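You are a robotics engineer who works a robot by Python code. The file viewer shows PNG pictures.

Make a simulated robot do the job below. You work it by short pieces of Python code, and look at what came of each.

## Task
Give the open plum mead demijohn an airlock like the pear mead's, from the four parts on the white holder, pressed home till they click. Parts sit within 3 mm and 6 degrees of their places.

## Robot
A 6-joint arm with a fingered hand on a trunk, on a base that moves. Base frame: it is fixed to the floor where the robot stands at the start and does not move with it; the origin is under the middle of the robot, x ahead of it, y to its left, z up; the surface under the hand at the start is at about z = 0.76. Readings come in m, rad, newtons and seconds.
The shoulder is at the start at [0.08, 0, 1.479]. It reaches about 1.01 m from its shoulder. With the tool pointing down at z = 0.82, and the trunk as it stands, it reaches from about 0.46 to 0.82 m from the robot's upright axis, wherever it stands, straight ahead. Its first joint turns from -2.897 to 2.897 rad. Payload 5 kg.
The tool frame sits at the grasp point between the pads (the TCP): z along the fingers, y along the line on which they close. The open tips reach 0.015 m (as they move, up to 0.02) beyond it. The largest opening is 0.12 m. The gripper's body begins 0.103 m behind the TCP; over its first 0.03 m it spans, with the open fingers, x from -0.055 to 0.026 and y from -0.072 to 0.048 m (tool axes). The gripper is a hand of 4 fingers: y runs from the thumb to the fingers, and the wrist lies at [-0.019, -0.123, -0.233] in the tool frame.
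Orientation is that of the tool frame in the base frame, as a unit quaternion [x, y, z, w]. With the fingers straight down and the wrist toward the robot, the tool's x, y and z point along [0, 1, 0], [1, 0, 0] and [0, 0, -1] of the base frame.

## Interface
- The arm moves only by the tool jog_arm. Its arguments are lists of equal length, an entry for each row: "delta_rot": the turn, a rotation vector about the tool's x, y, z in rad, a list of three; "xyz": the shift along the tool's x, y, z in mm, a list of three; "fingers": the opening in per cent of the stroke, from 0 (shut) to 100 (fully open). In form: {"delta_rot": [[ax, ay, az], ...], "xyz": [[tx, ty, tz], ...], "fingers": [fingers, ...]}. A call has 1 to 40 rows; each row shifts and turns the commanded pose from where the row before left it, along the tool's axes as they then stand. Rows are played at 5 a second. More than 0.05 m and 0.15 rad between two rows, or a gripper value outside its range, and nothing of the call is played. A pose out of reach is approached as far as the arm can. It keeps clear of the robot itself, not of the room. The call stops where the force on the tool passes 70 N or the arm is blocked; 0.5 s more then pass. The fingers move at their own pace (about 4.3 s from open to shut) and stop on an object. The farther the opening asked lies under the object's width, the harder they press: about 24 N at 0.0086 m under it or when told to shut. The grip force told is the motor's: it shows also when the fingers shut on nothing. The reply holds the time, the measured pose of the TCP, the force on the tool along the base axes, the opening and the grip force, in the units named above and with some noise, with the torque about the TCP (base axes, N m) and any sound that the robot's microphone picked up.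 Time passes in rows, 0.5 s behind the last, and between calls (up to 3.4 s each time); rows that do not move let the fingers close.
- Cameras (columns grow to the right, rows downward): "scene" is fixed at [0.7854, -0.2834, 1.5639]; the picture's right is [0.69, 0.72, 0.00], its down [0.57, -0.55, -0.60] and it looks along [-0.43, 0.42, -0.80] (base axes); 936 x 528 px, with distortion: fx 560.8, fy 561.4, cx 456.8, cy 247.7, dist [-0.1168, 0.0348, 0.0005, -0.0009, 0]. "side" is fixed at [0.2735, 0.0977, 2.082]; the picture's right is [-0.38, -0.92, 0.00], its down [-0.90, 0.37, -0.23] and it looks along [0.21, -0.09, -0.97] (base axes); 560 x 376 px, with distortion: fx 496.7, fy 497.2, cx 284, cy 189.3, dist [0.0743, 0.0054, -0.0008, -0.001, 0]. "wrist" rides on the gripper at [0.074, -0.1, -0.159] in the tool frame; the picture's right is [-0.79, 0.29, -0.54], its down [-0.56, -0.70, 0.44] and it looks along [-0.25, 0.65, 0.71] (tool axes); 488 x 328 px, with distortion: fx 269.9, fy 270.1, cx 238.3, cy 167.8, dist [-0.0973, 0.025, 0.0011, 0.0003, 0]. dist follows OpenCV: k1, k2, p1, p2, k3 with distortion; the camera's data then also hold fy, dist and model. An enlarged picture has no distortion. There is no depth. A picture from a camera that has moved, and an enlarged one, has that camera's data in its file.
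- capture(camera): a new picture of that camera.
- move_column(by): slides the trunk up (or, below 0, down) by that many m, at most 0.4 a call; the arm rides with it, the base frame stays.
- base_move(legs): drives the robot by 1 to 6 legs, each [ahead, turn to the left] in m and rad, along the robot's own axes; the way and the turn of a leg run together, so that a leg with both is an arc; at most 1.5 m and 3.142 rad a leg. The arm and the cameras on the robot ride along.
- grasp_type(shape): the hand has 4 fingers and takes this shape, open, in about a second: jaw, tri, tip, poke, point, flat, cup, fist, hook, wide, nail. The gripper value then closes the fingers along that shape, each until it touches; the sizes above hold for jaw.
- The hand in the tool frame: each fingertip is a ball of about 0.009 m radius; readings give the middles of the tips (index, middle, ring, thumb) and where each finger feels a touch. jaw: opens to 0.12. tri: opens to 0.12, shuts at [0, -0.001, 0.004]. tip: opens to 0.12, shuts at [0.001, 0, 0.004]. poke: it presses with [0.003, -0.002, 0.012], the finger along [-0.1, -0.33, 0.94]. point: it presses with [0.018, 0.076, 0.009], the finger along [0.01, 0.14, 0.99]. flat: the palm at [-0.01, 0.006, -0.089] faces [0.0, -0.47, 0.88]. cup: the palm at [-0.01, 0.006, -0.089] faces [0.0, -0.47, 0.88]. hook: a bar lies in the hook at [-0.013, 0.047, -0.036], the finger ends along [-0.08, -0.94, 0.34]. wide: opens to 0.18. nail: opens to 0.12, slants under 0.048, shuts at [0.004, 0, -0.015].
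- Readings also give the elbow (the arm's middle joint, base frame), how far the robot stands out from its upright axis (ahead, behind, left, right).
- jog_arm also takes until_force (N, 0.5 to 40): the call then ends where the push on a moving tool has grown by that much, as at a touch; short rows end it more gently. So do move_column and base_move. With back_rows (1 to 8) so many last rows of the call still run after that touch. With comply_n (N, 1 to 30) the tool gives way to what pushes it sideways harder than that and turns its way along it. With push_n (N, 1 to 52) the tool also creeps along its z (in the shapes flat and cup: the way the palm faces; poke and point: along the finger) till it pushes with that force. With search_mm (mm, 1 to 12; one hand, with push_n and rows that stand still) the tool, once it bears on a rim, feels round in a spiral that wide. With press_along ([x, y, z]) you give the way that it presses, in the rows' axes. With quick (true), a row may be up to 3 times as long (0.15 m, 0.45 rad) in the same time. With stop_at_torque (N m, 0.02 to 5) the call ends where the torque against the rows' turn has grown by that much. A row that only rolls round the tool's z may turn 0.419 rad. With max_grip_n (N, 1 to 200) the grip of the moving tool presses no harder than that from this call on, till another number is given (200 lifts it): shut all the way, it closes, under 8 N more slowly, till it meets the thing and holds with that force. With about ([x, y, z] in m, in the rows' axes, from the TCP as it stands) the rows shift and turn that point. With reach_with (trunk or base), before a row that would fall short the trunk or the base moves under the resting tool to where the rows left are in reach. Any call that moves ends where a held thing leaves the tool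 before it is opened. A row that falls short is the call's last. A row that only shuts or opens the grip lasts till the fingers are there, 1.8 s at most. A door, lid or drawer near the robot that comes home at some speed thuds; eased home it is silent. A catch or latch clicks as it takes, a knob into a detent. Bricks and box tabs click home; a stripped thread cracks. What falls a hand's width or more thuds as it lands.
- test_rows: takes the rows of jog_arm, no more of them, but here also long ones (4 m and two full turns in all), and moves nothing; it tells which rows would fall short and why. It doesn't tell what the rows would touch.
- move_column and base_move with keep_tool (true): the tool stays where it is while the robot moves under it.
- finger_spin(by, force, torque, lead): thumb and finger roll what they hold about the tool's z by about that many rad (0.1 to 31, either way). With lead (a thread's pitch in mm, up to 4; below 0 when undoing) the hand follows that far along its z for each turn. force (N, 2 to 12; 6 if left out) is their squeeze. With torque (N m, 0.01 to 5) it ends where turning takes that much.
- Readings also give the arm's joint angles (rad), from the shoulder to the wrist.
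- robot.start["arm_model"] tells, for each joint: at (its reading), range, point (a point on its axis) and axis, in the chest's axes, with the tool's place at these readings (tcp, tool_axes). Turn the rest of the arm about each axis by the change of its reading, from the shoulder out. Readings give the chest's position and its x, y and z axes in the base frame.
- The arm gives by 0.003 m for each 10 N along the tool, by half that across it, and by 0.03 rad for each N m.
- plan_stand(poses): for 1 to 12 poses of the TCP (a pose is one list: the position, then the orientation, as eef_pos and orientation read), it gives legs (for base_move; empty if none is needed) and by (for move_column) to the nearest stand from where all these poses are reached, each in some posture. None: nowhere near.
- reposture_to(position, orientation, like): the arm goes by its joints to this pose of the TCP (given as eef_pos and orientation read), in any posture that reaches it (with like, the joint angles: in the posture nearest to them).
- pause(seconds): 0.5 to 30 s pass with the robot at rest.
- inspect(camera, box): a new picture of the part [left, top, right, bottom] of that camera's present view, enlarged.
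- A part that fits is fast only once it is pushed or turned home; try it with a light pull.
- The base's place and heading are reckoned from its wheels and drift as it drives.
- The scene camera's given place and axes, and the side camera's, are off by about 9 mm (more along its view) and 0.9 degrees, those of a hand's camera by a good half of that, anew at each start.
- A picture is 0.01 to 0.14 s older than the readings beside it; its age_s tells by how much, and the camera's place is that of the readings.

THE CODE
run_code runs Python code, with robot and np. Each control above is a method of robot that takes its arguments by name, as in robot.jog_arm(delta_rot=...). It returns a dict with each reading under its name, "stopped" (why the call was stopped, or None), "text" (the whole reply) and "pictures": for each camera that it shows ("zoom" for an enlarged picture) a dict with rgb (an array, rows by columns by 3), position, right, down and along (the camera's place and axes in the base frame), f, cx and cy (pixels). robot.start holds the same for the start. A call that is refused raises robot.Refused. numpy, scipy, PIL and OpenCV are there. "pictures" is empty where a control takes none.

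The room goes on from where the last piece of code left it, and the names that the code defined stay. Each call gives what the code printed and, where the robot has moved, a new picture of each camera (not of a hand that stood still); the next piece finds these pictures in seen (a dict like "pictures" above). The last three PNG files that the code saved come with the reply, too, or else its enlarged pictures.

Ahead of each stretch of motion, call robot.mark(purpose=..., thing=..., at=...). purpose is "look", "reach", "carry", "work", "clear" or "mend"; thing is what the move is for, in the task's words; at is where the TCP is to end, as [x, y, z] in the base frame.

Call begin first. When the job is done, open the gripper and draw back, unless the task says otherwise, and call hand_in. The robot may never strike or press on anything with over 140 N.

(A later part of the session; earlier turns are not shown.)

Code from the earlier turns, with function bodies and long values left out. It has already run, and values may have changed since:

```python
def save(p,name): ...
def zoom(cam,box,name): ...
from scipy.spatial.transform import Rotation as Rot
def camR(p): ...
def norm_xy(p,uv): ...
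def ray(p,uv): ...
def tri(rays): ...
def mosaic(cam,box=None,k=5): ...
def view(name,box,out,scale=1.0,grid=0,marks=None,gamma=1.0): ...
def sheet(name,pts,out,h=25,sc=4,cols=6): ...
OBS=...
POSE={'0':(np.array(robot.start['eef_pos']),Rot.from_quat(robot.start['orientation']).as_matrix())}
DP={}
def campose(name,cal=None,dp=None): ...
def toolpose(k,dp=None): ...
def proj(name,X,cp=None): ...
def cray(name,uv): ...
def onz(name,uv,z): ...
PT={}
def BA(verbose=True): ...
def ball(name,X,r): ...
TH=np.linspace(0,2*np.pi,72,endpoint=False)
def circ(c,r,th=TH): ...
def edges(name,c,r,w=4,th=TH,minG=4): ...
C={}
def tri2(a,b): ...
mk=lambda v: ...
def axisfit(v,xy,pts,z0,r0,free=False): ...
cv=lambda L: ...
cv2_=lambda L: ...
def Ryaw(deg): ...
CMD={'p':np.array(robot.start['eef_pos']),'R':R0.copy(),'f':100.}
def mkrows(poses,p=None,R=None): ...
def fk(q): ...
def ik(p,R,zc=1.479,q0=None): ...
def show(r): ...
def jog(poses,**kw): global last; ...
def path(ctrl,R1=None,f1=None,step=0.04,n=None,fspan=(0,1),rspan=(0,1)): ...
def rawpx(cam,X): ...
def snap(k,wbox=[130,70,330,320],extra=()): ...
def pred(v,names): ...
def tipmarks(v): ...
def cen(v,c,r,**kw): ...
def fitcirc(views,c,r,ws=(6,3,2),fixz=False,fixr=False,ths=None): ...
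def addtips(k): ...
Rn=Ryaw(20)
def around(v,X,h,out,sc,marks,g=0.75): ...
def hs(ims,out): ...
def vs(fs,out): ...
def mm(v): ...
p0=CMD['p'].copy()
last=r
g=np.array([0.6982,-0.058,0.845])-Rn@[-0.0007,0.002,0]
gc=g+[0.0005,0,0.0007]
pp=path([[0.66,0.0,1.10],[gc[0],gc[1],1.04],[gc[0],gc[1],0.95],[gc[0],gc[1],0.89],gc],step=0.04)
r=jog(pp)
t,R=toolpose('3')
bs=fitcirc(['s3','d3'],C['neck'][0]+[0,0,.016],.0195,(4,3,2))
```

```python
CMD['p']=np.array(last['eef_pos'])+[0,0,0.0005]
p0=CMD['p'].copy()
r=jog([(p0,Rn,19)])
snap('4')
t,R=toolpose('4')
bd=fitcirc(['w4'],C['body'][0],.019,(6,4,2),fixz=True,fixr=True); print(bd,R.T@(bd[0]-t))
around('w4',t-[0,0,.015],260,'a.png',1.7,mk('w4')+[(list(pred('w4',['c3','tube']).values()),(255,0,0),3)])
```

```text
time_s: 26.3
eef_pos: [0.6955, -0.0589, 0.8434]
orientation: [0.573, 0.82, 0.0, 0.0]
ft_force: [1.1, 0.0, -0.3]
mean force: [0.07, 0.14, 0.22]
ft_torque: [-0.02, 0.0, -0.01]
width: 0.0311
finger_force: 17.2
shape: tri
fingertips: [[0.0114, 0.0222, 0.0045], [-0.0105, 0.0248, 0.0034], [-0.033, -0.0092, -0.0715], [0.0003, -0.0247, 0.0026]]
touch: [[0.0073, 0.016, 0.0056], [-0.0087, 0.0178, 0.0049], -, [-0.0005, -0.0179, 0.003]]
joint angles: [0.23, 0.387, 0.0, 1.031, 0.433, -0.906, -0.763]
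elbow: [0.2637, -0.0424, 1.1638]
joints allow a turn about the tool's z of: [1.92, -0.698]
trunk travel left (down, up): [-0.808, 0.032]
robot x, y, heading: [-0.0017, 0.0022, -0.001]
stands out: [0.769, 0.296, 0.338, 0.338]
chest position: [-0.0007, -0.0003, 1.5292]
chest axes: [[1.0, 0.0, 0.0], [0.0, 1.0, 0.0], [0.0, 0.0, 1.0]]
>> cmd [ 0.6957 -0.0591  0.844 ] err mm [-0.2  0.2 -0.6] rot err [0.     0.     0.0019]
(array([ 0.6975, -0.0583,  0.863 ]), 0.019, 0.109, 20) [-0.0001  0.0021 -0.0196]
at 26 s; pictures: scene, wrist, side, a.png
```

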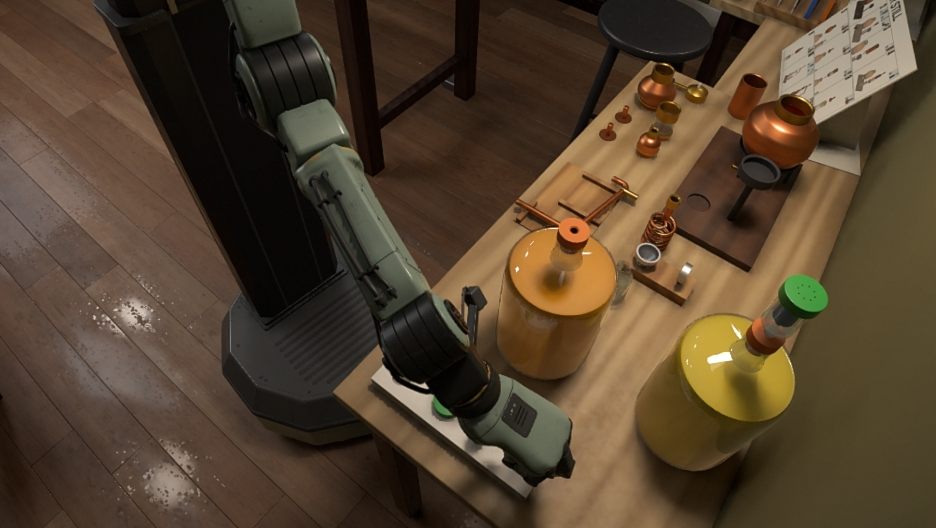

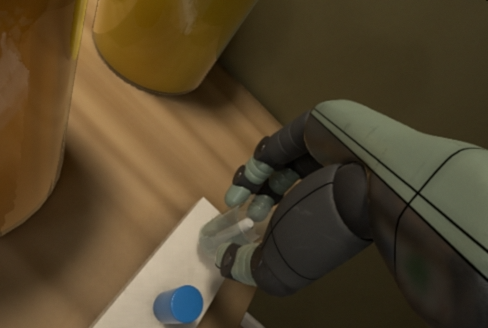

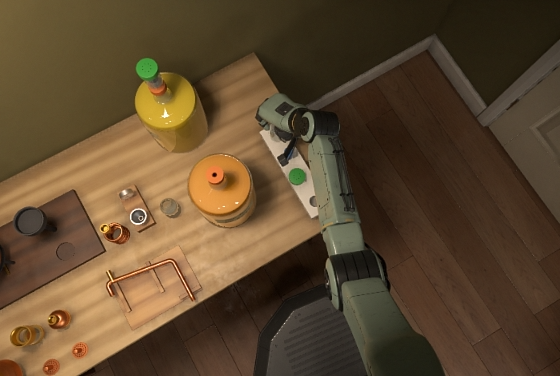

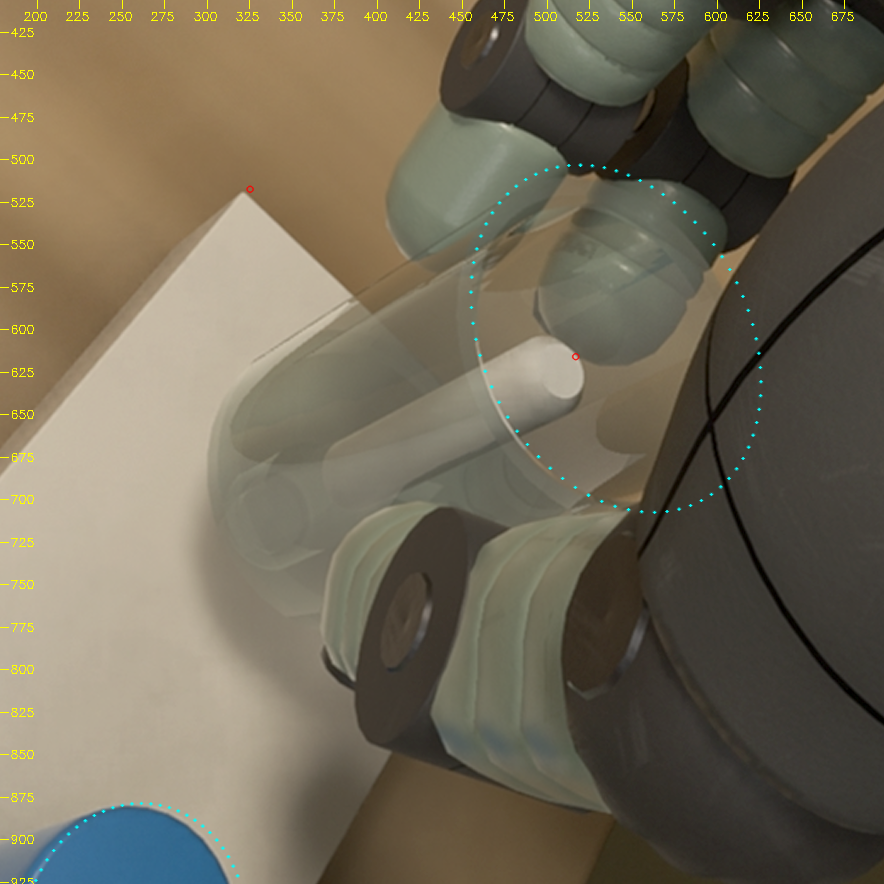

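```python
ax=np.array([0.5858,0.1278])
hov=np.r_[ax,1.129]-Rn@[-0.0003,0.002,0]+[0.0003,0.0003,0]
robot.mark(purpose='carry',thing='clear airlock body to the bung of the plum mead demijohn',at=hov.tolist())
p0=CMD['p'].copy()
pp=path([p0+[0,0,0.06],p0+[0,0,0.12],p0+[0,0,0.21],[0.655,0.01,1.15],[hov[0]+0.003,hov[1]-0.005,1.158],hov],Rn,step=0.035)
print(np.array([p[0] for p in pp]))
r=jog(pp)
snap('5')
t,R=toolpose('5')
def bodymarks(v,top,a=np.array([0,0,-1.])):
    return [(proj(v,circ(top+a*d,rr,TH[::2])),(0,255,0)) for d,rr in [(0,.019),(.0086,.003),(.0585,.019),(.0785,.007),(.0985,.004)]]+[(proj(v,circ(bs[0],rr,TH[::2])),(0,255,255)) for rr in(.0195,.0064)]
top=t+R@[-0.0003,0.002,-0.0196]
hs([around('w5',t-[0,0,.04],230,None,1.7,bodymarks('w5',top)),around('s5',t-[0,0,.045],170,None,2.3,bodymarks('s5',top))],'a.png')
hs([around('w5',t-[0,0,.075],90,None,4.3,None),around('s5',t-[0,0,.07],80,None,4.8,None)],'b.png')
```

```text
[[ 0.6957 -0.0591  0.8474]
 [ 0.6957 -0.0591  0.857 ]
 [ 0.6957 -0.0591  0.8721]
 [ 0.6957 -0.0591  0.8921]
 [ 0.6957 -0.0591  0.9163]
 [ 0.6957 -0.0591  0.9439]
 [ 0.6957 -0.0591  0.9743]
 [ 0.695  -0.0579  1.0068]
 [ 0.6917 -0.0523  1.04  ]
 [ 0.6846 -0.0403  1.0715]
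 [ 0.674  -0.0223  1.0989]
 [ 0.6606  0.0002  1.1203]
 [ 0.6458  0.025   1.1352]
 [ 0.6309  0.0498  1.1444]
 [ 0.6169  0.0731  1.1492]
 [ 0.6045  0.0938  1.15  ]
 [ 0.5943  0.1107  1.1469]
 [ 0.5875  0.1222  1.1399]
 [ 0.5846  0.1269  1.1322]
 [ 0.5841  0.1277  1.129 ]]
time_s: 30.7
eef_pos: [0.5863, 0.1296, 1.1279]
orientation: [0.573, 0.82, 0.0, 0.001]
ft_force: [0.5, 0.0, -0.4]
ft_torque: [-0.01, -0.01, 0.03]
width: 0.029
finger_force: 18.4
shape: tri
fingertips: [[0.012, 0.0211, 0.0051], [-0.0118, 0.0239, 0.0039], [-0.0334, -0.0057, -0.0779], [-0.0007, -0.0251, 0.0022]]
touch: [[0.0082, 0.0164, 0.0054], [-0.0099, 0.0167, 0.0033], -, [-0.0017, -0.0179, 0.0035]]
joint angles: [-0.171, 0.25, 0.0, 2.124, 0.108, -1.735, -0.127]
elbow: [0.2145, 0.0223, 1.1456]
joints allow a turn about the tool's z of: [1.222, -1.047]
trunk travel left (down, up): [-0.808, 0.032]
robot x, y, heading: [-0.0017, 0.0022, -0.001]
stands out: [0.659, 0.296, 0.338, 0.338]
chest position: [-0.0005, -0.0002, 1.5292]
chest axes: [[1.0, 0.0, -0.0001], [0.0, 1.0, 0.0], [0.0001, 0.0, 1.0]]
>> cmd [0.5841 0.1277 1.129 ] err mm [ 2.182   1.9021 -1.1   ] rot err [-0.0011 -0.0016  0.0019]
at 31 s; pictures: scene, wrist, side, a.png, b.png
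```

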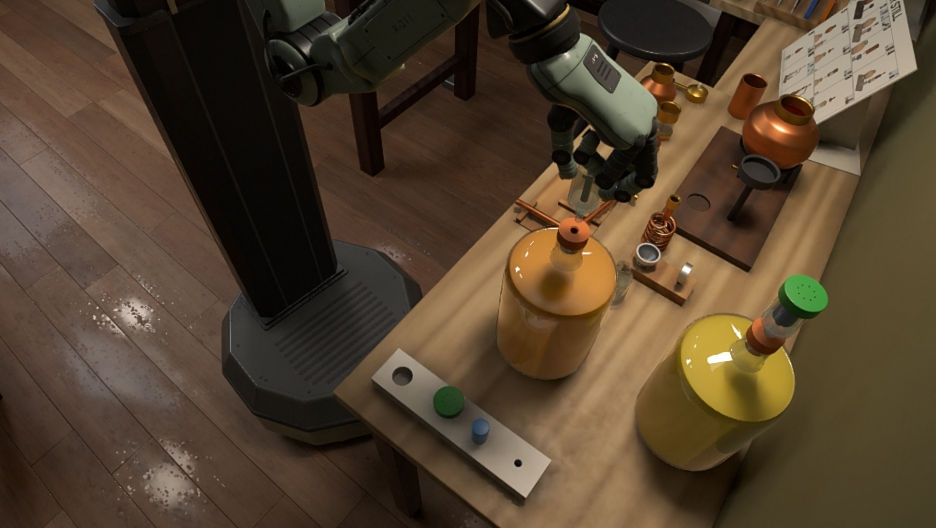

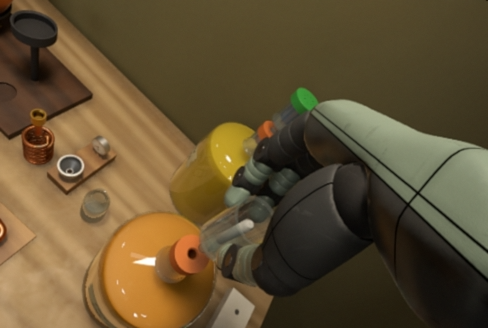

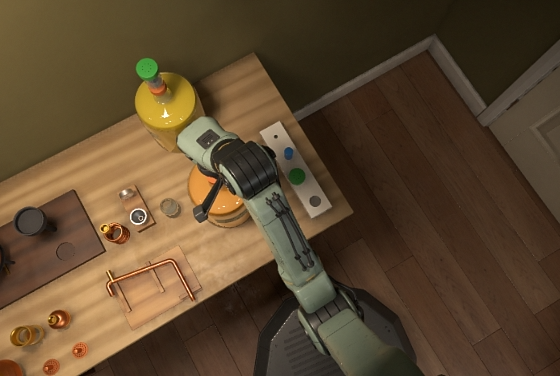

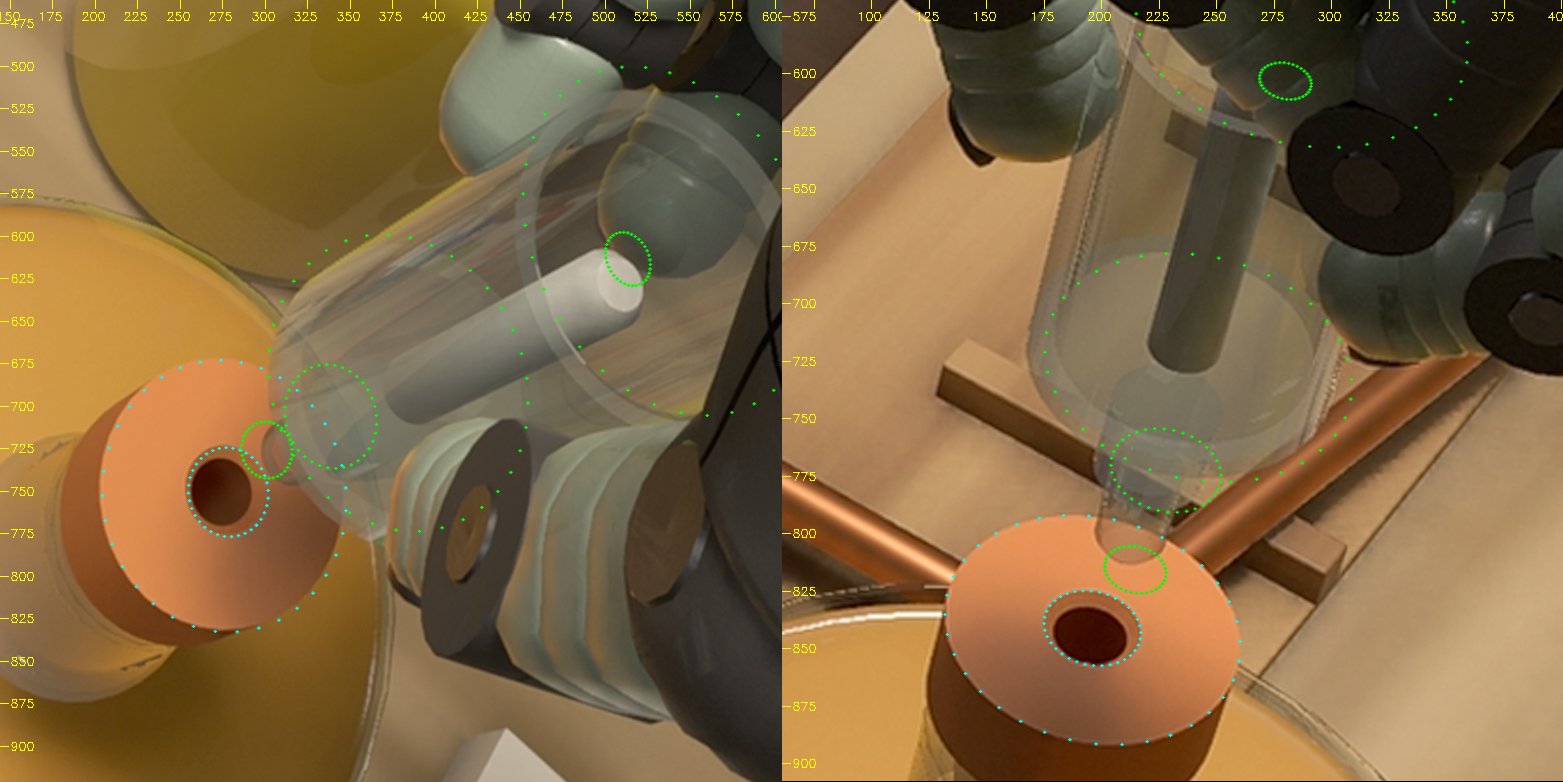

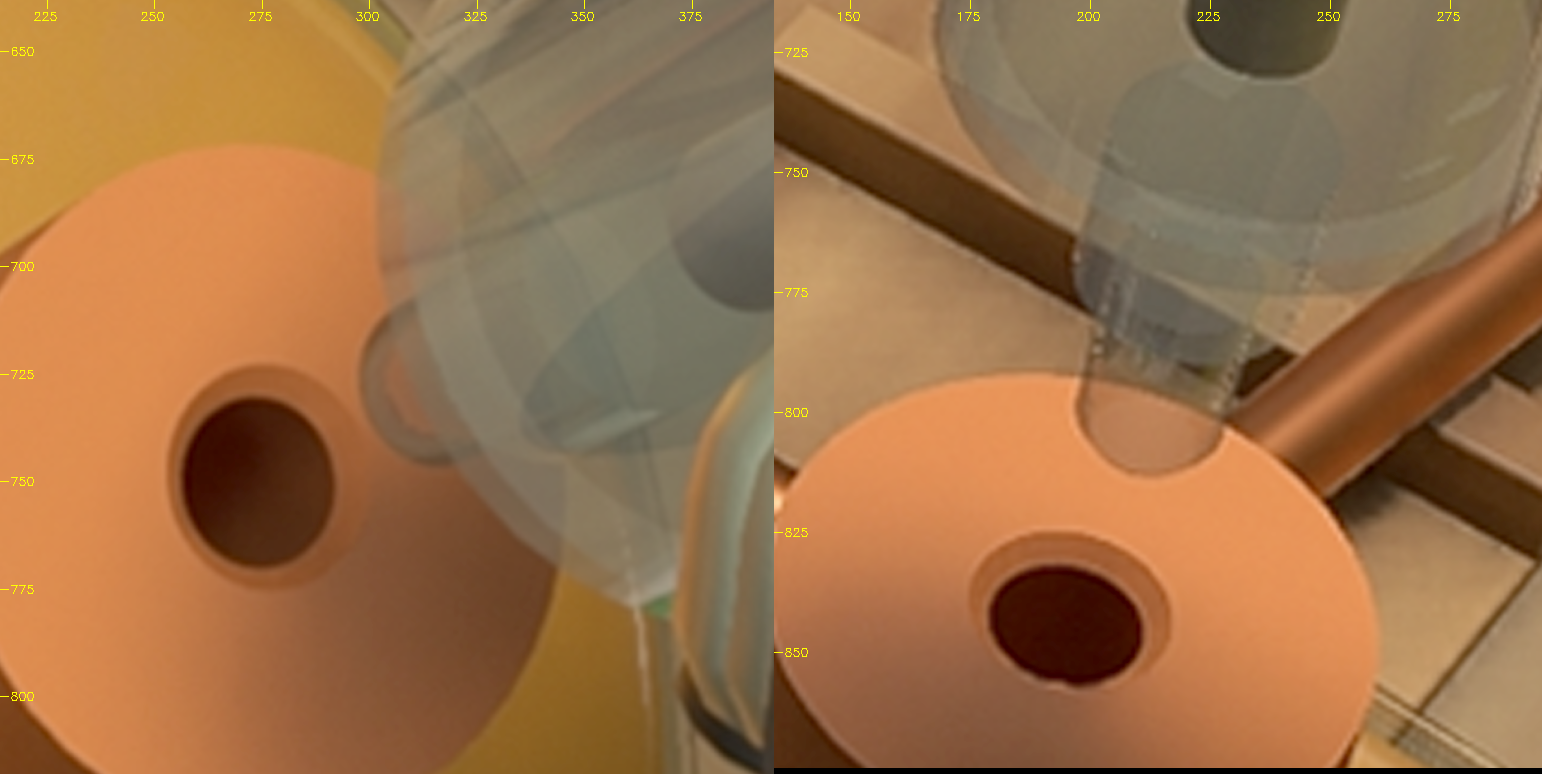

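```python
OBS['s3']={'bungs':cen('s3',*bs[:2],ws=(3,2))[0]};OBS['d3']={'bungs':cen('d3',*bs[:2],ws=(3,2))[0]}
OBS['w5']={'bungs':cen('w5',*bs[:2],ws=(5,3,2),fixr=True)[0]}
OBS['w4']={'c3':(321.5,518.3)}
BA(False); print(DP['5'],PT['bungs'])
bs=fitcirc(['s3','d3'],PT['bungs'],.0195,(3,2))
t,R=toolpose('5')
tip0=tri([cray('w5',(315,727.5)),cray('s5',(213,801.5))]); print(tip0)
def arc(v,c,half=80,far=False):
    o,_=campose(v); a=np.arctan2(o[1]-c[1],o[0]-c[0])+(np.pi if far else 0); return a+np.radians(np.linspace(-half,half,40))
tip=fitcirc(['w5','s5'],tip0[0],.0046,(3,2),ths={v:arc(v,tip0[0]) for v in ['w5','s5']}); print('tip',tip)
cb=fitcirc(['w5','s5'],tip[0]+[0,0,.036],.019,(5,3,2),fixr=True,ths={v:arc(v,tip0[0],85) for v in ['w5','s5']}); print('cup bottom',cb)
ct=fitcirc(['w5','s5'],tip[0]+[-0.0005,-0.0005,.094],.019,(5,3,2),fixr=True); print('cup top',ct)
print('tube top',onz('w5',(510,628.5),ct[0][2]-.0086))
def mm(v): return [(proj(v,circ(c[0],c[1],TH[::2])),(0,255,0)) for c in (tip,cb,ct)]+[(proj(v,circ(bs[0],rr,TH[::2])),(0,255,255)) for rr in(.0195,.0064)]
hs([around('w5',t-[0,0,.025],220,None,1.8,mm('w5')),around('s5',t-[0,0,.04],170,None,2.3,mm('s5'))],'a.png')
```

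```text
cost 34.39825016206939 258 144
  res s0 T_thb0 [ 3.7692 -0.844 ]
  res s0 T_rng0 [-3.2996  0.6031]
  res w0 T_idx0 [-0.0156 -2.2704]
  res w0 T_mid0 [ 0.4415 -1.9807]
  res w1 T_idx1 [-1.0759  2.5155]
  res w1 T_mid1 [-0.3565  2.2997]
scene [ 0.0016 -0.003  -0.0022 -0.0031  0.0168 -0.0094] [0.0011 0.0011 0.0008 0.0012 0.0014 0.001 ]
side [ 0.0022 -0.0021 -0.0042 -0.0036  0.0016 -0.0067] [0.0013 0.0017 0.0012 0.0013 0.001  0.0014]
wrist [-0.0008 -0.0037 -0.0076  0.0064 -0.0043 -0.0039] [0.0005 0.0005 0.0006 0.0014 0.0016 0.0014]
[-0.     -0.0002  0.     -0.0002  0.      0.    ] [0.5857 0.1281 1.0363]
(array([0.5871, 0.1282, 1.0561]), [np.float64(0.00021249733584185448), np.float64(0.0002124973358418369)])
tip (array([0.5869, 0.1282, 1.0559]), 0.00447, 0.062, 80)
cup bottom (array([0.5869, 0.1275, 1.0906]), 0.019, 0.125, 55)
cup top (array([0.5862, 0.1273, 1.1489]), 0.019, 0.138, 53)
tube top [0.5842 0.1287 1.1403]
at 31 s; pictures: a.png
```

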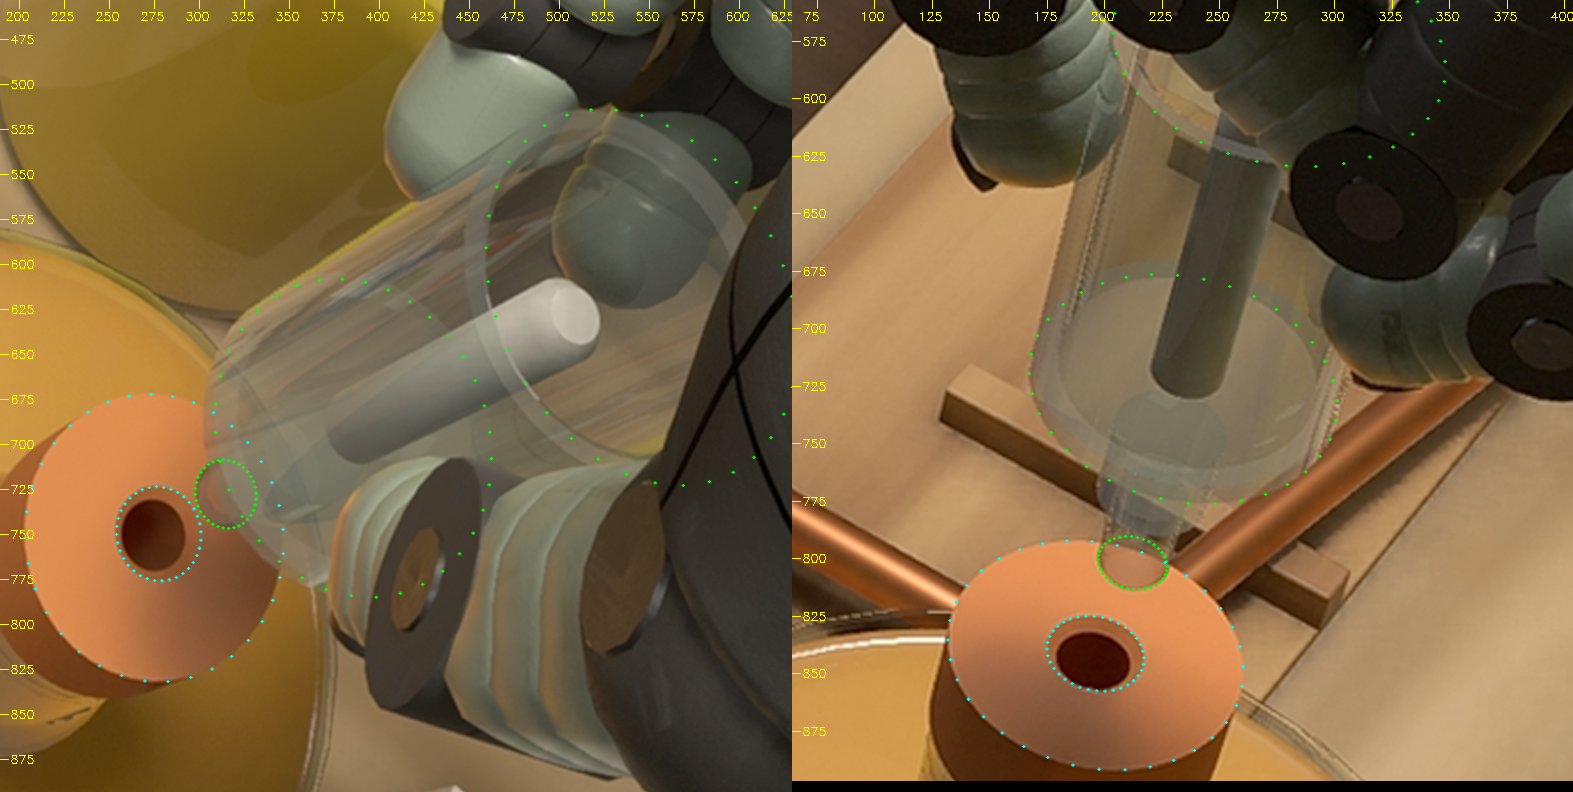

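```python
ct=fitcirc(['w5','s5'],[0.585,0.1283,1.1475],.019,(3,2),fixr=True); print('cup top',ct)
a=ct[0]-tip[0]; a/=np.linalg.norm(a); w=np.cross(a,[0,0,1]); print('tilt fix',w)
assert np.linalg.norm(w)<0.04
Q=Rot.from_rotvec(w).as_matrix()
CMD['p']=t.copy()
def pose_for(tipz,fr=1.):
    Qf=Rot.from_rotvec(w*fr).as_matrix(); xy=tip[0][:2]+(bs[0][:2]-tip[0][:2])*fr
    return (np.r_[xy,tipz]+Qf@(t-tip[0]),Qf@Rn,15)
z0=tip[0][2]
robot.mark(purpose='work',thing='press the clear airlock body home in the bung',at=pose_for(z0-0.033)[0].tolist())
pp=[pose_for(z0-0.005,0.4),pose_for(z0-0.010,0.8)]+[pose_for(z0-d) for d in [.015,.019,.022,.025,.028]]
r=jog(pp,until_force=4)
if not r['stopped'] and abs(r['ft_force'][2])<4:
    r=jog([pose_for(z0-d) for d in [.031,.034,.036,.038,.040,.042,.0435]],until_force=20)
zoom('wrist',[150,150,310,290],'a');zoom('scene',[530,165,630,265],'b')
```

```text
cup top (array([0.5853, 0.1286, 1.1475]), 0.019, 0.052, 69)
tilt fix [ 0.004   0.0171 -0.    ]
time_s: 32.5
eef_pos: [0.5847, 0.1273, 1.0991]
orientation: [0.572, 0.82, -0.004, -0.009]
ft_force: [0.9, -0.5, -0.1]
ft_torque: [0.01, -0.02, -0.03]
width: 0.0271
finger_force: 23.9
shape: tri
fingertips: [[0.0113, 0.0212, 0.004], [-0.013, 0.0235, 0.0056], [-0.0334, -0.0057, -0.0779], [-0.0018, -0.0256, 0.0039]]
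touch: [[0.0088, 0.016, 0.0049], [-0.0089, 0.0171, 0.0052], -, [-0.0012, -0.0176, 0.003]]
joint angles: [-0.164, 0.215, 0.0, 2.077, 0.12, -1.67, -0.134]
elbow: [0.2009, 0.0191, 1.1382]
joints allow a turn about the tool's z of: [1.222, -1.047]
trunk travel left (down, up): [-0.808, 0.032]
robot x, y, heading: [-0.0017, 0.0022, -0.001]
stands out: [0.658, 0.296, 0.338, 0.338]
chest position: [-0.0005, -0.0002, 1.5292]
chest axes: [[1.0, 0.0, -0.0001], [0.0, 1.0, 0.0], [0.0001, 0.0, 1.0]]
>> cmd [0.5863 0.1289 1.0999] err mm [-1.5746 -1.567  -0.8092] rot err [-0.0002  0.0022  0.0036]
time_s: 34.2
eef_pos: [0.5839, 0.1289, 1.0936]
orientation: [0.571, 0.821, 0.002, -0.006]
ft_force: [1.2, 1.2, 20.8]
ft_torque: [-0.02, 0.01, 0.01]
width: 0.0284
finger_force: 23.7
shape: tri
fingertips: [[0.012, 0.021, 0.0051], [-0.0111, 0.0233, 0.004], [-0.0334, -0.0057, -0.0779], [-0.001, -0.0231, 0.0026]]
touch: [[0.0079, 0.0159, 0.0051], [-0.0075, 0.0185, 0.0043], -, [-0.0002, -0.0178, 0.0037]]
joint angles: [-0.162, 0.202, 0.0, 2.068, 0.122, -1.639, -0.14]
elbow: [0.1938, 0.0192, 1.1372]
joints allow a turn about the tool's z of: [1.222, -1.222]
trunk travel left (down, up): [-0.808, 0.032]
robot x, y, heading: [-0.0017, 0.0022, -0.001]
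stands out: [0.658, 0.296, 0.338, 0.338]
chest position: [-0.0039, 0.0006, 1.5289]
chest axes: [[1.0, 0.0, 0.0014], [0.0, 1.0, 0.0001], [-0.0014, -0.0001, 1.0]]
heard: snap
>> cmd [0.5863 0.1289 1.0844] err mm [-2.3746  0.033   9.1908] rot err [ 0.0062 -0.0096  0.0063]
a (327, 488, 3) {'position': array([0.4644, 0.1618, 1.2548]), 'right': array([ 0.5465, -0.6462,  0.5327]), 'down': array([-0.467 , -0.7632, -0.4466]), 'along': array([ 0.6951, -0.0048, -0.7189]), 'f': 615.4, 'cx': 263.7, 'cy': 41.0, 'age_s': 0.039}
b (526, 936, 3) {'position': array([ 0.7854, -0.2834,  1.5639]), 'right': array([0.6946, 0.7194, 0.    ]), 'down': array([ 0.5738, -0.554 , -0.6033]), 'along': array([-0.434 ,  0.419 , -0.7975]), 'f': 2908.8, 'cx': -178.3, 'cy': 434.8, 'age_s': 0.098}
at 34 s; pictures: scene, wrist, side, a.png, b.png
```

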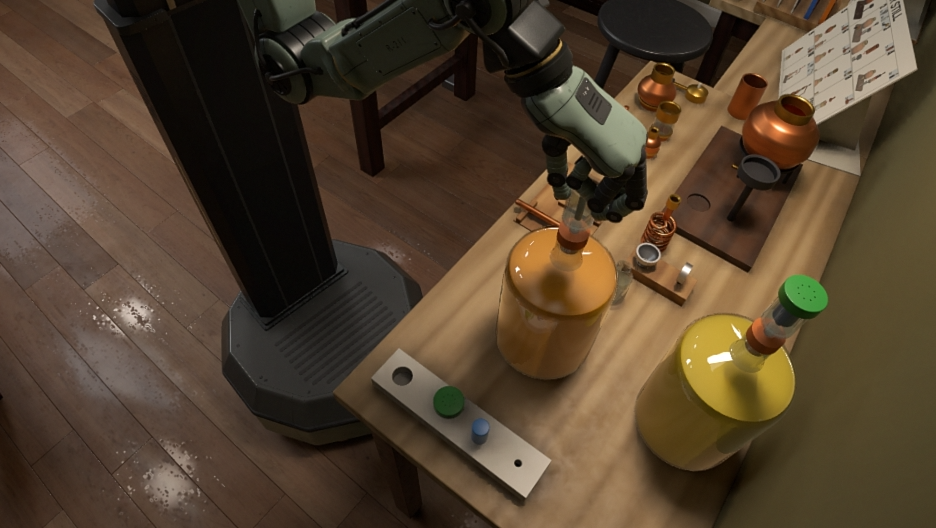

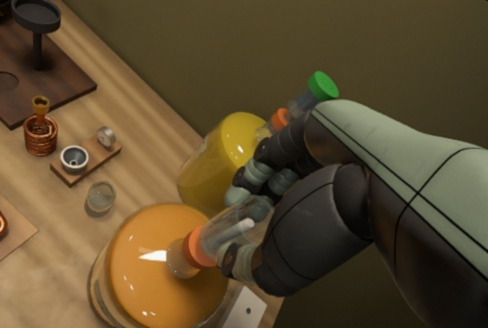

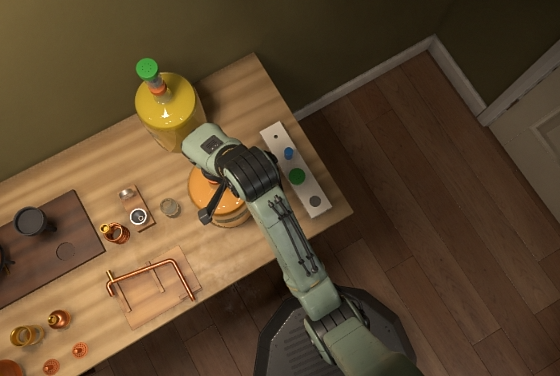

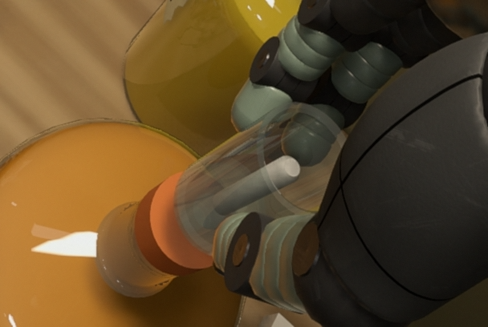

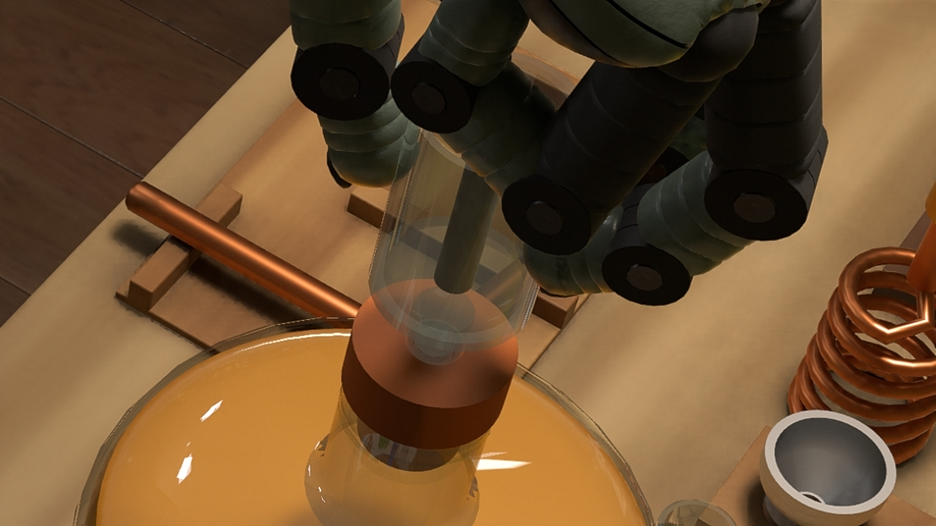

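```python
p0=CMD['p'].copy(); Rc=CMD['R']
robot.mark(purpose='work',thing='light pull on the clear airlock body to check that it holds',at=[p0[0],p0[1],1.097])
pp=[(np.r_[p0[:2],z],Rc,15) for z in [1.0895,1.0935,1.096,1.0985,1.0985,1.0985]]
r=jog(pp)
zoom('scene',[530,165,630,265],'b')
```

```text
time_s: 35.5
eef_pos: [0.5849, 0.1263, 1.0991]
orientation: [0.573, 0.82, -0.004, -0.009]
ft_force: [0.6, -0.3, -0.6]
mean force: [0.51, -0.15, -0.6]
ft_torque: [0.02, -0.07, -0.02]
width: 0.0274
finger_force: 24.3
shape: tri
fingertips: [[0.012, 0.021, 0.0051], [-0.0111, 0.0233, 0.004], [-0.0334, -0.0057, -0.0779], [-0.0007, -0.0251, 0.0033]]
touch: [[0.0081, 0.0163, 0.0047], [-0.0075, 0.0186, 0.0029], -, [-0.0004, -0.0182, 0.0025]]
joint angles: [-0.162, 0.213, 0.0, 2.079, 0.12, -1.669, -0.134]
elbow: [0.2022, 0.02, 1.1414]
joints allow a turn about the tool's z of: [1.222, -1.047]
trunk travel left (down, up): [-0.808, 0.032]
robot x, y, heading: [-0.0017, 0.0022, -0.001]
stands out: [0.658, 0.296, 0.338, 0.338]
chest position: [-0.0002, 0.0004, 1.5279]
chest axes: [[1.0, -0.0001, -0.0002], [0.0001, 1.0, -0.0002], [0.0002, 0.0002, 1.0]]
heard: pop
>> cmd [0.5863 0.1289 1.0985] err mm [-1.3746 -2.567   0.6   ] rot err [-0.0002  0.0022  0.0019]
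b (526, 936, 3) {'position': array([ 0.7854, -0.2834,  1.5639]), 'right': array([0.6946, 0.7194, 0.    ]), 'down': array([ 0.5738, -0.554 , -0.6033]), 'along': array([-0.434 ,  0.419 , -0.7975]), 'f': 2908.8, 'cx': -178.3, 'cy': 434.8, 'age_s': 0.067}
at 36 s; pictures: scene, wrist, side, b.png
```

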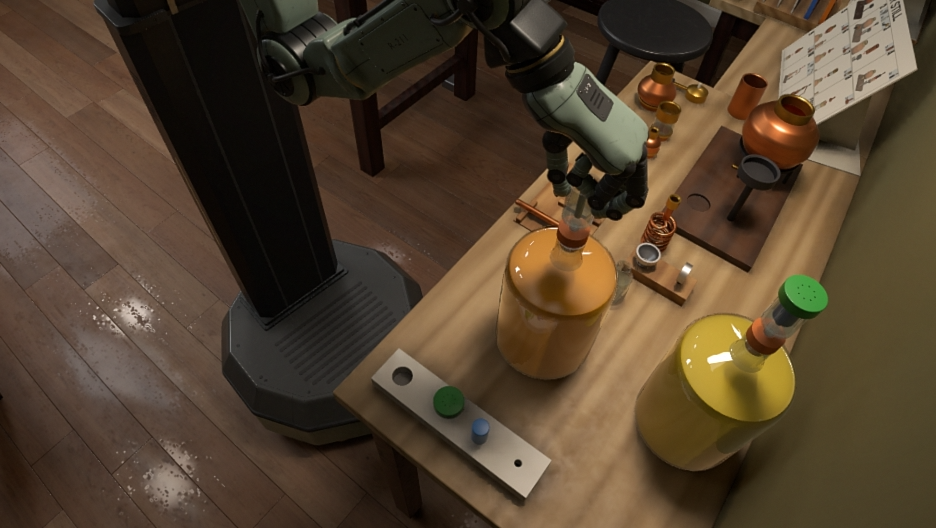

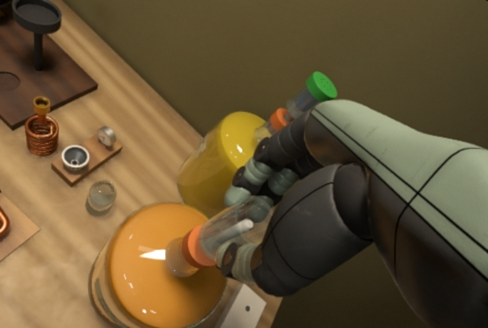

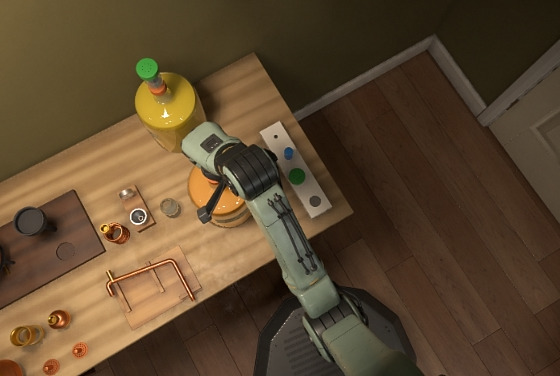

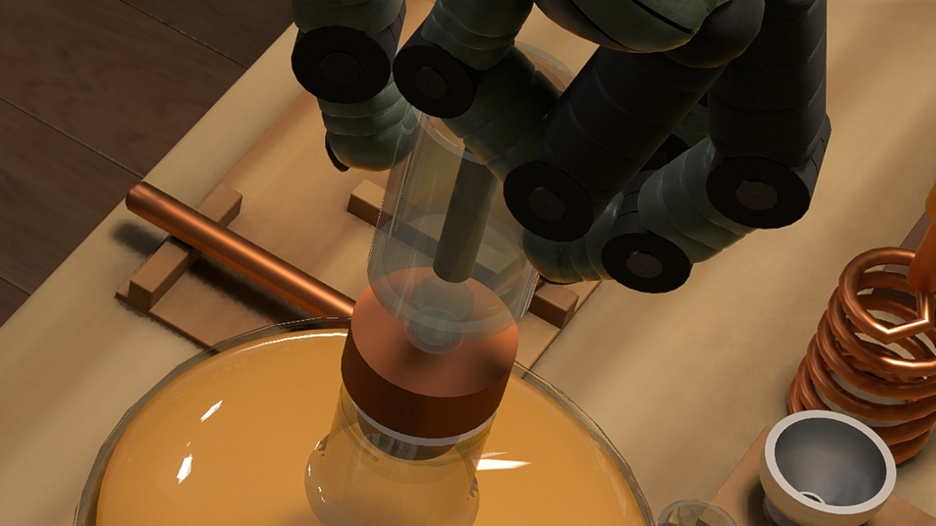

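```python
snap('6'); t,R=toolpose('6')
b1=fitcirc(['w6','s6'],bs[0]+[0,0,.004],.0195,(5,3,2),fixr=True,ths={v:arc(v,bs[0],100) for v in ['w6','s6']}); print('bung top',b1)
b2=fitcirc(['w6','s6'],b1[0]-[0,0,.016],.0195,(4,3,2),fixr=True,ths={v:arc(v,bs[0],80) for v in ['w6','s6']}); print('flange bottom',b2)
ct=fitcirc(['w6','s6'],t+R@(POSE['5'][1].T@(np.array([0.5853,0.1286,1.1475])-POSE['5'][0])),.019,(3,2),fixr=True); print('cup top',ct)
def mm(v): return [(proj(v,circ(c[0],c[1],TH[::2])),(0,255,0)) for c in (b1,b2,ct)]+[(proj(v,circ(*C['neck'][:2],TH[::2])),(0,255,255))]
hs([around('w6',t-[0,0,.035],230,None,1.7,mm('w6')),around('s6',t-[0,0,.045],170,None,2.3,mm('s6'))],'a.png')
```

```text
bung top (array([0.5851, 0.1272, 1.0406]), 0.0195, 0.059, 78)
flange bottom (array([0.5851, 0.1274, 1.0247]), 0.0195, 0.049, 76)
cup top (array([0.5847, 0.126 , 1.119 ]), 0.019, 0.103, 56)
at 36 s; pictures: a.png
```

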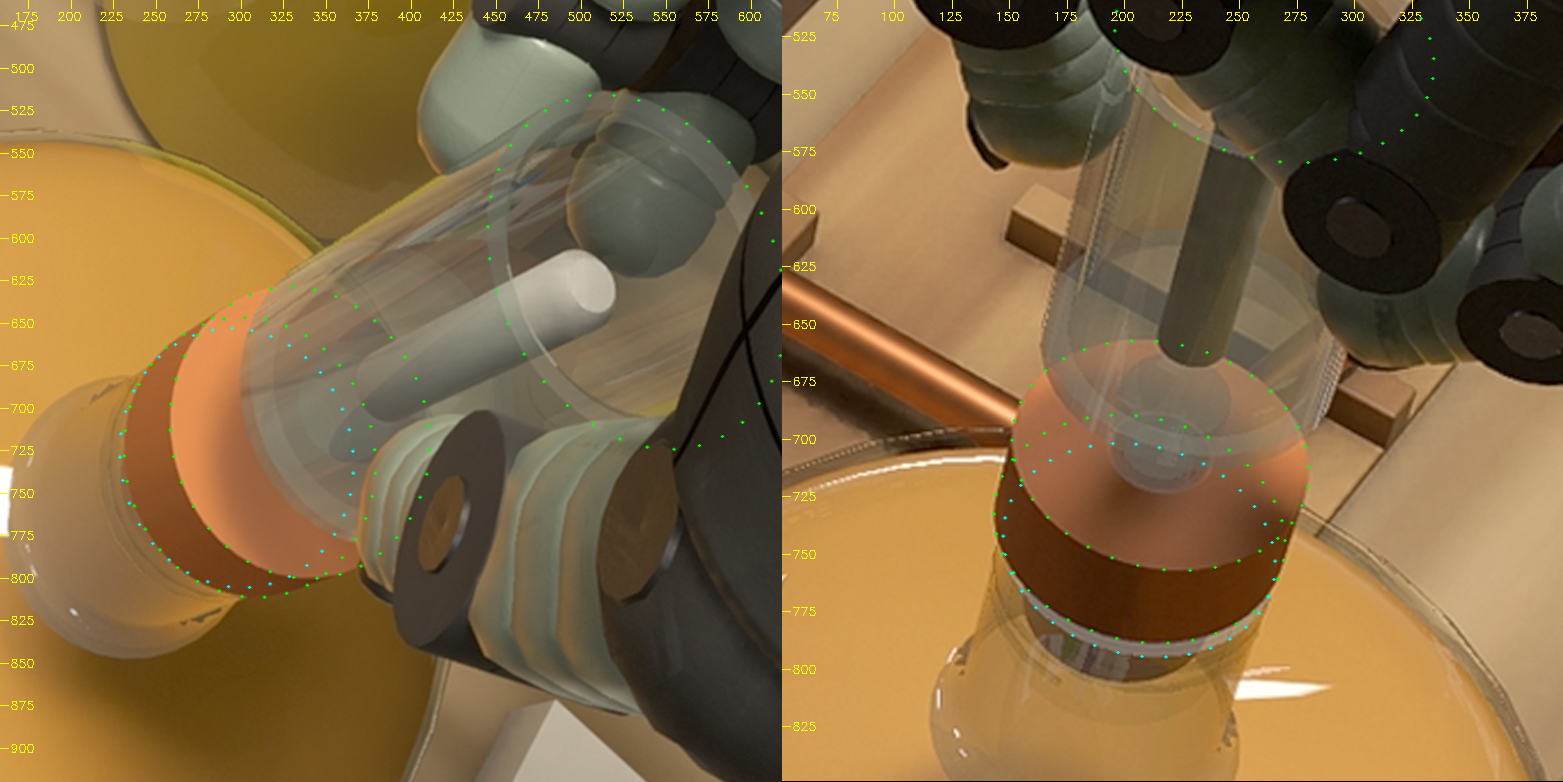

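```python
CMD['p']=t.copy(); Rc=CMD['R'].copy()
a=ct[0]-b2[0]; a/=np.linalg.norm(a); w=np.cross(a,[0,0,1]); ref=b2[0].copy(); t6=t.copy()
def pose_for(dz,fr=1.):
    Qf=Rot.from_rotvec(w*fr).as_matrix(); xy=ref[:2]+(bs[0][:2]-ref[:2])*fr
    return (np.r_[xy,ref[2]+dz]+Qf@(t6-ref),Qf@Rc,15)
robot.mark(purpose='mend',thing='lift the bung with the airlock body clear and press it home again in the plum mead demijohn neck',at=pose_for(-0.0045)[0].tolist())
r=jog([pose_for(0.005,0.3),pose_for(0.012,0.7),pose_for(0.016)])
r=jog([pose_for(d) for d in [.012,.007,.003,-.001,-.004,-.0065,-.009,-.011,-.013,-.0145]],until_force=23)
zoom('scene',[530,165,630,265],'b')
```

```text
time_s: 36.4
eef_pos: [0.585, 0.1292, 1.1157]
orientation: [0.573, 0.82, -0.009, -0.004]
ft_force: [-0.3, 0.7, -0.2]
ft_torque: [0.01, 0.01, 0.0]
width: 0.0274
finger_force: 24.3
shape: tri
fingertips: [[0.012, 0.021, 0.0051], [-0.0111, 0.0233, 0.004], [-0.0334, -0.0057, -0.0779], [-0.0007, -0.0251, 0.0033]]
touch: [[0.0085, 0.0156, 0.005], [-0.008, 0.0174, 0.0039], -, [-0.0002, -0.0174, 0.0028]]
joint angles: [-0.176, 0.244, 0.0, 2.094, 0.099, -1.719, -0.129]
elbow: [0.2132, 0.0223, 1.1426]
joints allow a turn about the tool's z of: [1.222, -1.047]
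trunk travel left (down, up): [-0.808, 0.032]
robot x, y, heading: [-0.0017, 0.0022, -0.001]
stands out: [0.659, 0.296, 0.338, 0.338]
chest position: [-0.0005, 0.0002, 1.528]
chest axes: [[1.0, 0.0, 0.0], [0.0, 1.0, 0.0], [0.0, 0.0, 1.0]]
>> cmd [0.5858 0.128  1.1151] err mm [-0.8067  1.2033  0.5921] rot err [ 0.0009 -0.0048  0.0021]
time_s: 38.7
eef_pos: [0.5841, 0.1298, 1.094]
orientation: [0.574, 0.819, -0.006, -0.001]
ft_force: [0.5, -1.1, 18.8]
ft_torque: [-0.05, 0.06, -0.05]
width: 0.0276
finger_force: 24.0
shape: tri
fingertips: [[0.0112, 0.0214, 0.0042], [-0.0111, 0.0233, 0.004], [-0.0334, -0.0057, -0.0779], [-0.0013, -0.025, 0.0035]]
touch: [[0.0077, 0.0161, 0.004], [-0.0078, 0.0174, 0.0042], -, [-0.0014, -0.0173, 0.0029]]
joint angles: [-0.176, 0.208, 0.0, 2.063, 0.098, -1.646, -0.136]
elbow: [0.1969, 0.0211, 1.1358]
joints allow a turn about the tool's z of: [1.222, -1.222]
trunk travel left (down, up): [-0.808, 0.032]
robot x, y, heading: [-0.0017, 0.0022, -0.001]
stands out: [0.658, 0.296, 0.338, 0.338]
chest position: [-0.0028, -0.0014, 1.5282]
chest axes: [[1.0, -0.0001, 0.0016], [0.0001, 1.0, 0.0006], [-0.0016, -0.0006, 1.0]]
heard: snap
>> cmd [0.5858 0.128  1.0846] err mm [-1.7067  1.8033  9.3921] rot err [ 0.0024 -0.0132 -0.0007]
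b (526, 936, 3) {'position': array([ 0.7854, -0.2834,  1.5639]), 'right': array([0.6946, 0.7194, 0.    ]), 'down': array([ 0.5738, -0.554 , -0.6033]), 'along': array([-0.434 ,  0.419 , -0.7975]), 'f': 2908.8, 'cx': -178.3, 'cy': 434.8, 'age_s': 0.073}
at 39 s; pictures: scene, wrist, side, b.png
```

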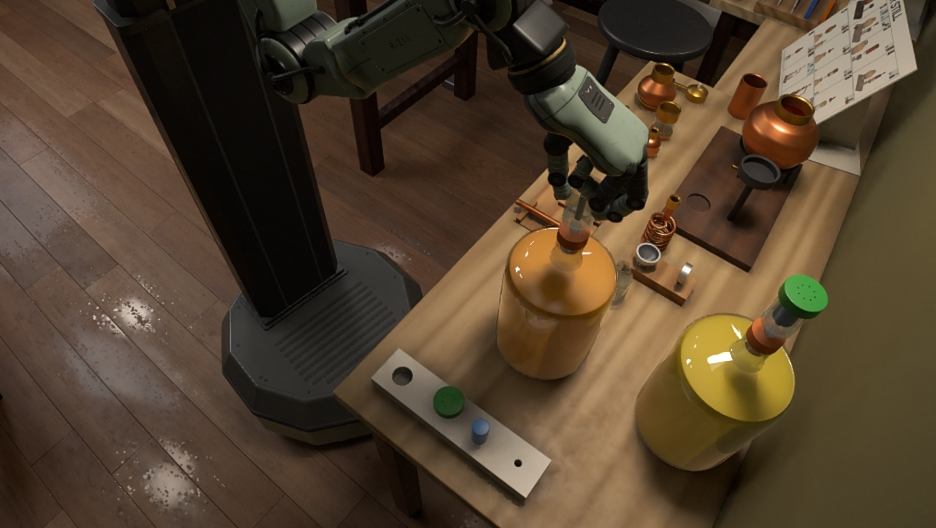

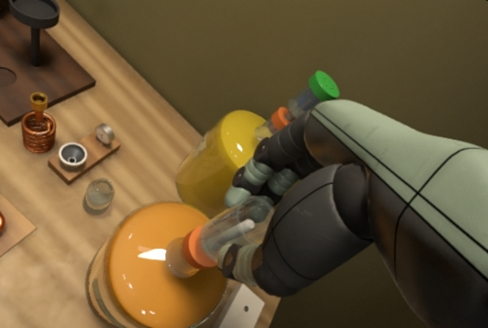

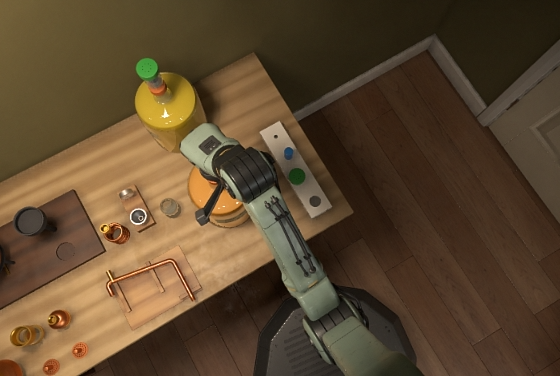

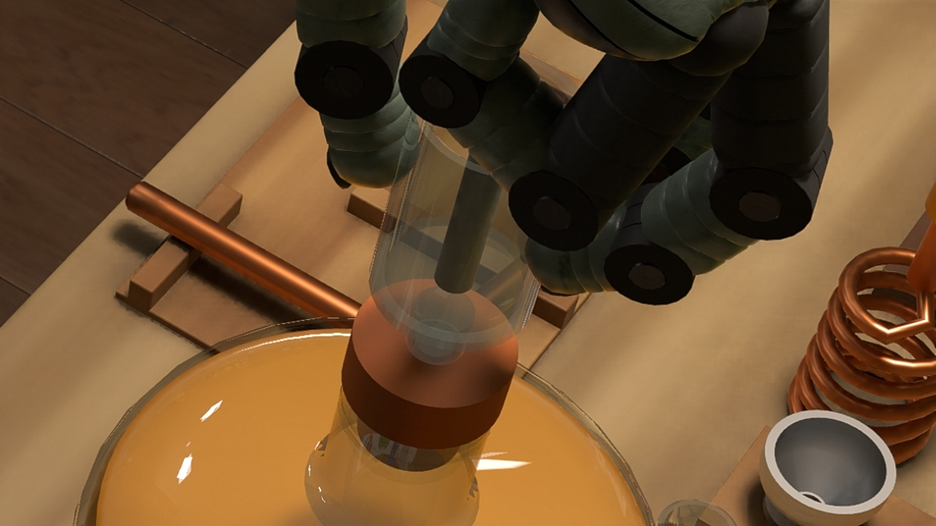

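```python
p0=CMD['p'].copy(); Rc=CMD['R']
robot.mark(purpose='work',thing='light pull on the airlock body and bung to check that they hold',at=[p0[0],p0[1],1.0955])
r=jog([(p0+[0,0,z],Rc,15) for z in [.003,.0055,.0072,.008,.008,.008]])
fz=r['mean force'][2]; dz=float(np.clip((fz+2.2)/2.1,0,3))*0.001; print(fz,dz)
if dz>0.0003:
    p0=CMD['p'].copy()
    r=jog([(p0+[0,0,z],Rc,15) for z in [dz/2,dz,dz,dz]])
zoom('scene',[530,165,630,265],'b')
```

```text
time_s: 40.0
eef_pos: [0.5858, 0.1282, 1.0949]
orientation: [0.573, 0.819, -0.01, -0.004]
ft_force: [-0.6, -1.7, 3.4]
mean force: [-0.89, -0.81, 4.04]
ft_torque: [-0.03, 0.02, 0.02]
width: 0.0278
finger_force: 23.7
shape: tri
fingertips: [[0.0112, 0.0214, 0.0042], [-0.0111, 0.0233, 0.004], [-0.0334, -0.0057, -0.0779], [-0.0013, -0.025, 0.0035]]
touch: [[0.0083, 0.0149, 0.0044], [-0.008, 0.0172, 0.0041], -, [-0.0009, -0.0192, 0.0031]]
joint angles: [-0.175, 0.215, 0.0, 2.065, 0.099, -1.662, -0.136]
elbow: [0.2026, 0.0221, 1.1382]
joints allow a turn about the tool's z of: [1.222, -1.222]
trunk travel left (down, up): [-0.808, 0.032]
robot x, y, heading: [-0.0017, 0.0022, -0.001]
stands out: [0.659, 0.296, 0.338, 0.338]
chest position: [-0.0012, -0.0001, 1.529]
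chest axes: [[1.0, 0.0, 0.0004], [0.0, 1.0, 0.0001], [-0.0004, -0.0001, 1.0]]
>> cmd [0.5858 0.128  1.0926] err mm [-0.0067  0.2033  2.2921] rot err [-0.0007 -0.0036  0.0009]
4.04 0.0029714285714285715
time_s: 40.9
eef_pos: [0.5858, 0.1281, 1.0952]
orientation: [0.573, 0.82, -0.011, -0.004]
ft_force: [-0.2, -0.6, 0.9]
mean force: [-0.25, 0.02, 0.23]
ft_torque: [-0.01, 0.03, -0.01]
width: 0.0272
finger_force: 24.0
shape: tri
fingertips: [[0.0112, 0.0214, 0.0042], [-0.0111, 0.0233, 0.004], [-0.0334, -0.0057, -0.0779], [-0.0013, -0.025, 0.0035]]
touch: [[0.0083, 0.0161, 0.0045], [-0.0081, 0.0174, 0.0046], -, [-0.0013, -0.0177, 0.003]]
joint angles: [-0.175, 0.215, 0.0, 2.066, 0.101, -1.665, -0.136]
elbow: [0.1993, 0.02, 1.143]
joints allow a turn about the tool's z of: [1.222, -1.222]
trunk travel left (down, up): [-0.808, 0.032]
robot x, y, heading: [-0.0017, 0.0022, -0.001]
stands out: [0.659, 0.296, 0.338, 0.338]
chest position: [0.0, 0.0009, 1.5285]
chest axes: [[1.0, 0.0, 0.0], [0.0, 1.0, 0.0], [0.0, 0.0, 1.0]]
>> cmd [0.5858 0.128  1.0956] err mm [-0.0067  0.1033 -0.3793] rot err [-0.0024 -0.0025  0.0021]
b (526, 936, 3) {'position': array([ 0.7854, -0.2834,  1.5639]), 'right': array([0.6946, 0.7194, 0.    ]), 'down': array([ 0.5738, -0.554 , -0.6033]), 'along': array([-0.434 ,  0.419 , -0.7975]), 'f': 2908.8, 'cx': -178.3, 'cy': 434.8, 'age_s': 0.077}
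at 41 s; pictures: scene, wrist, side, b.png
```

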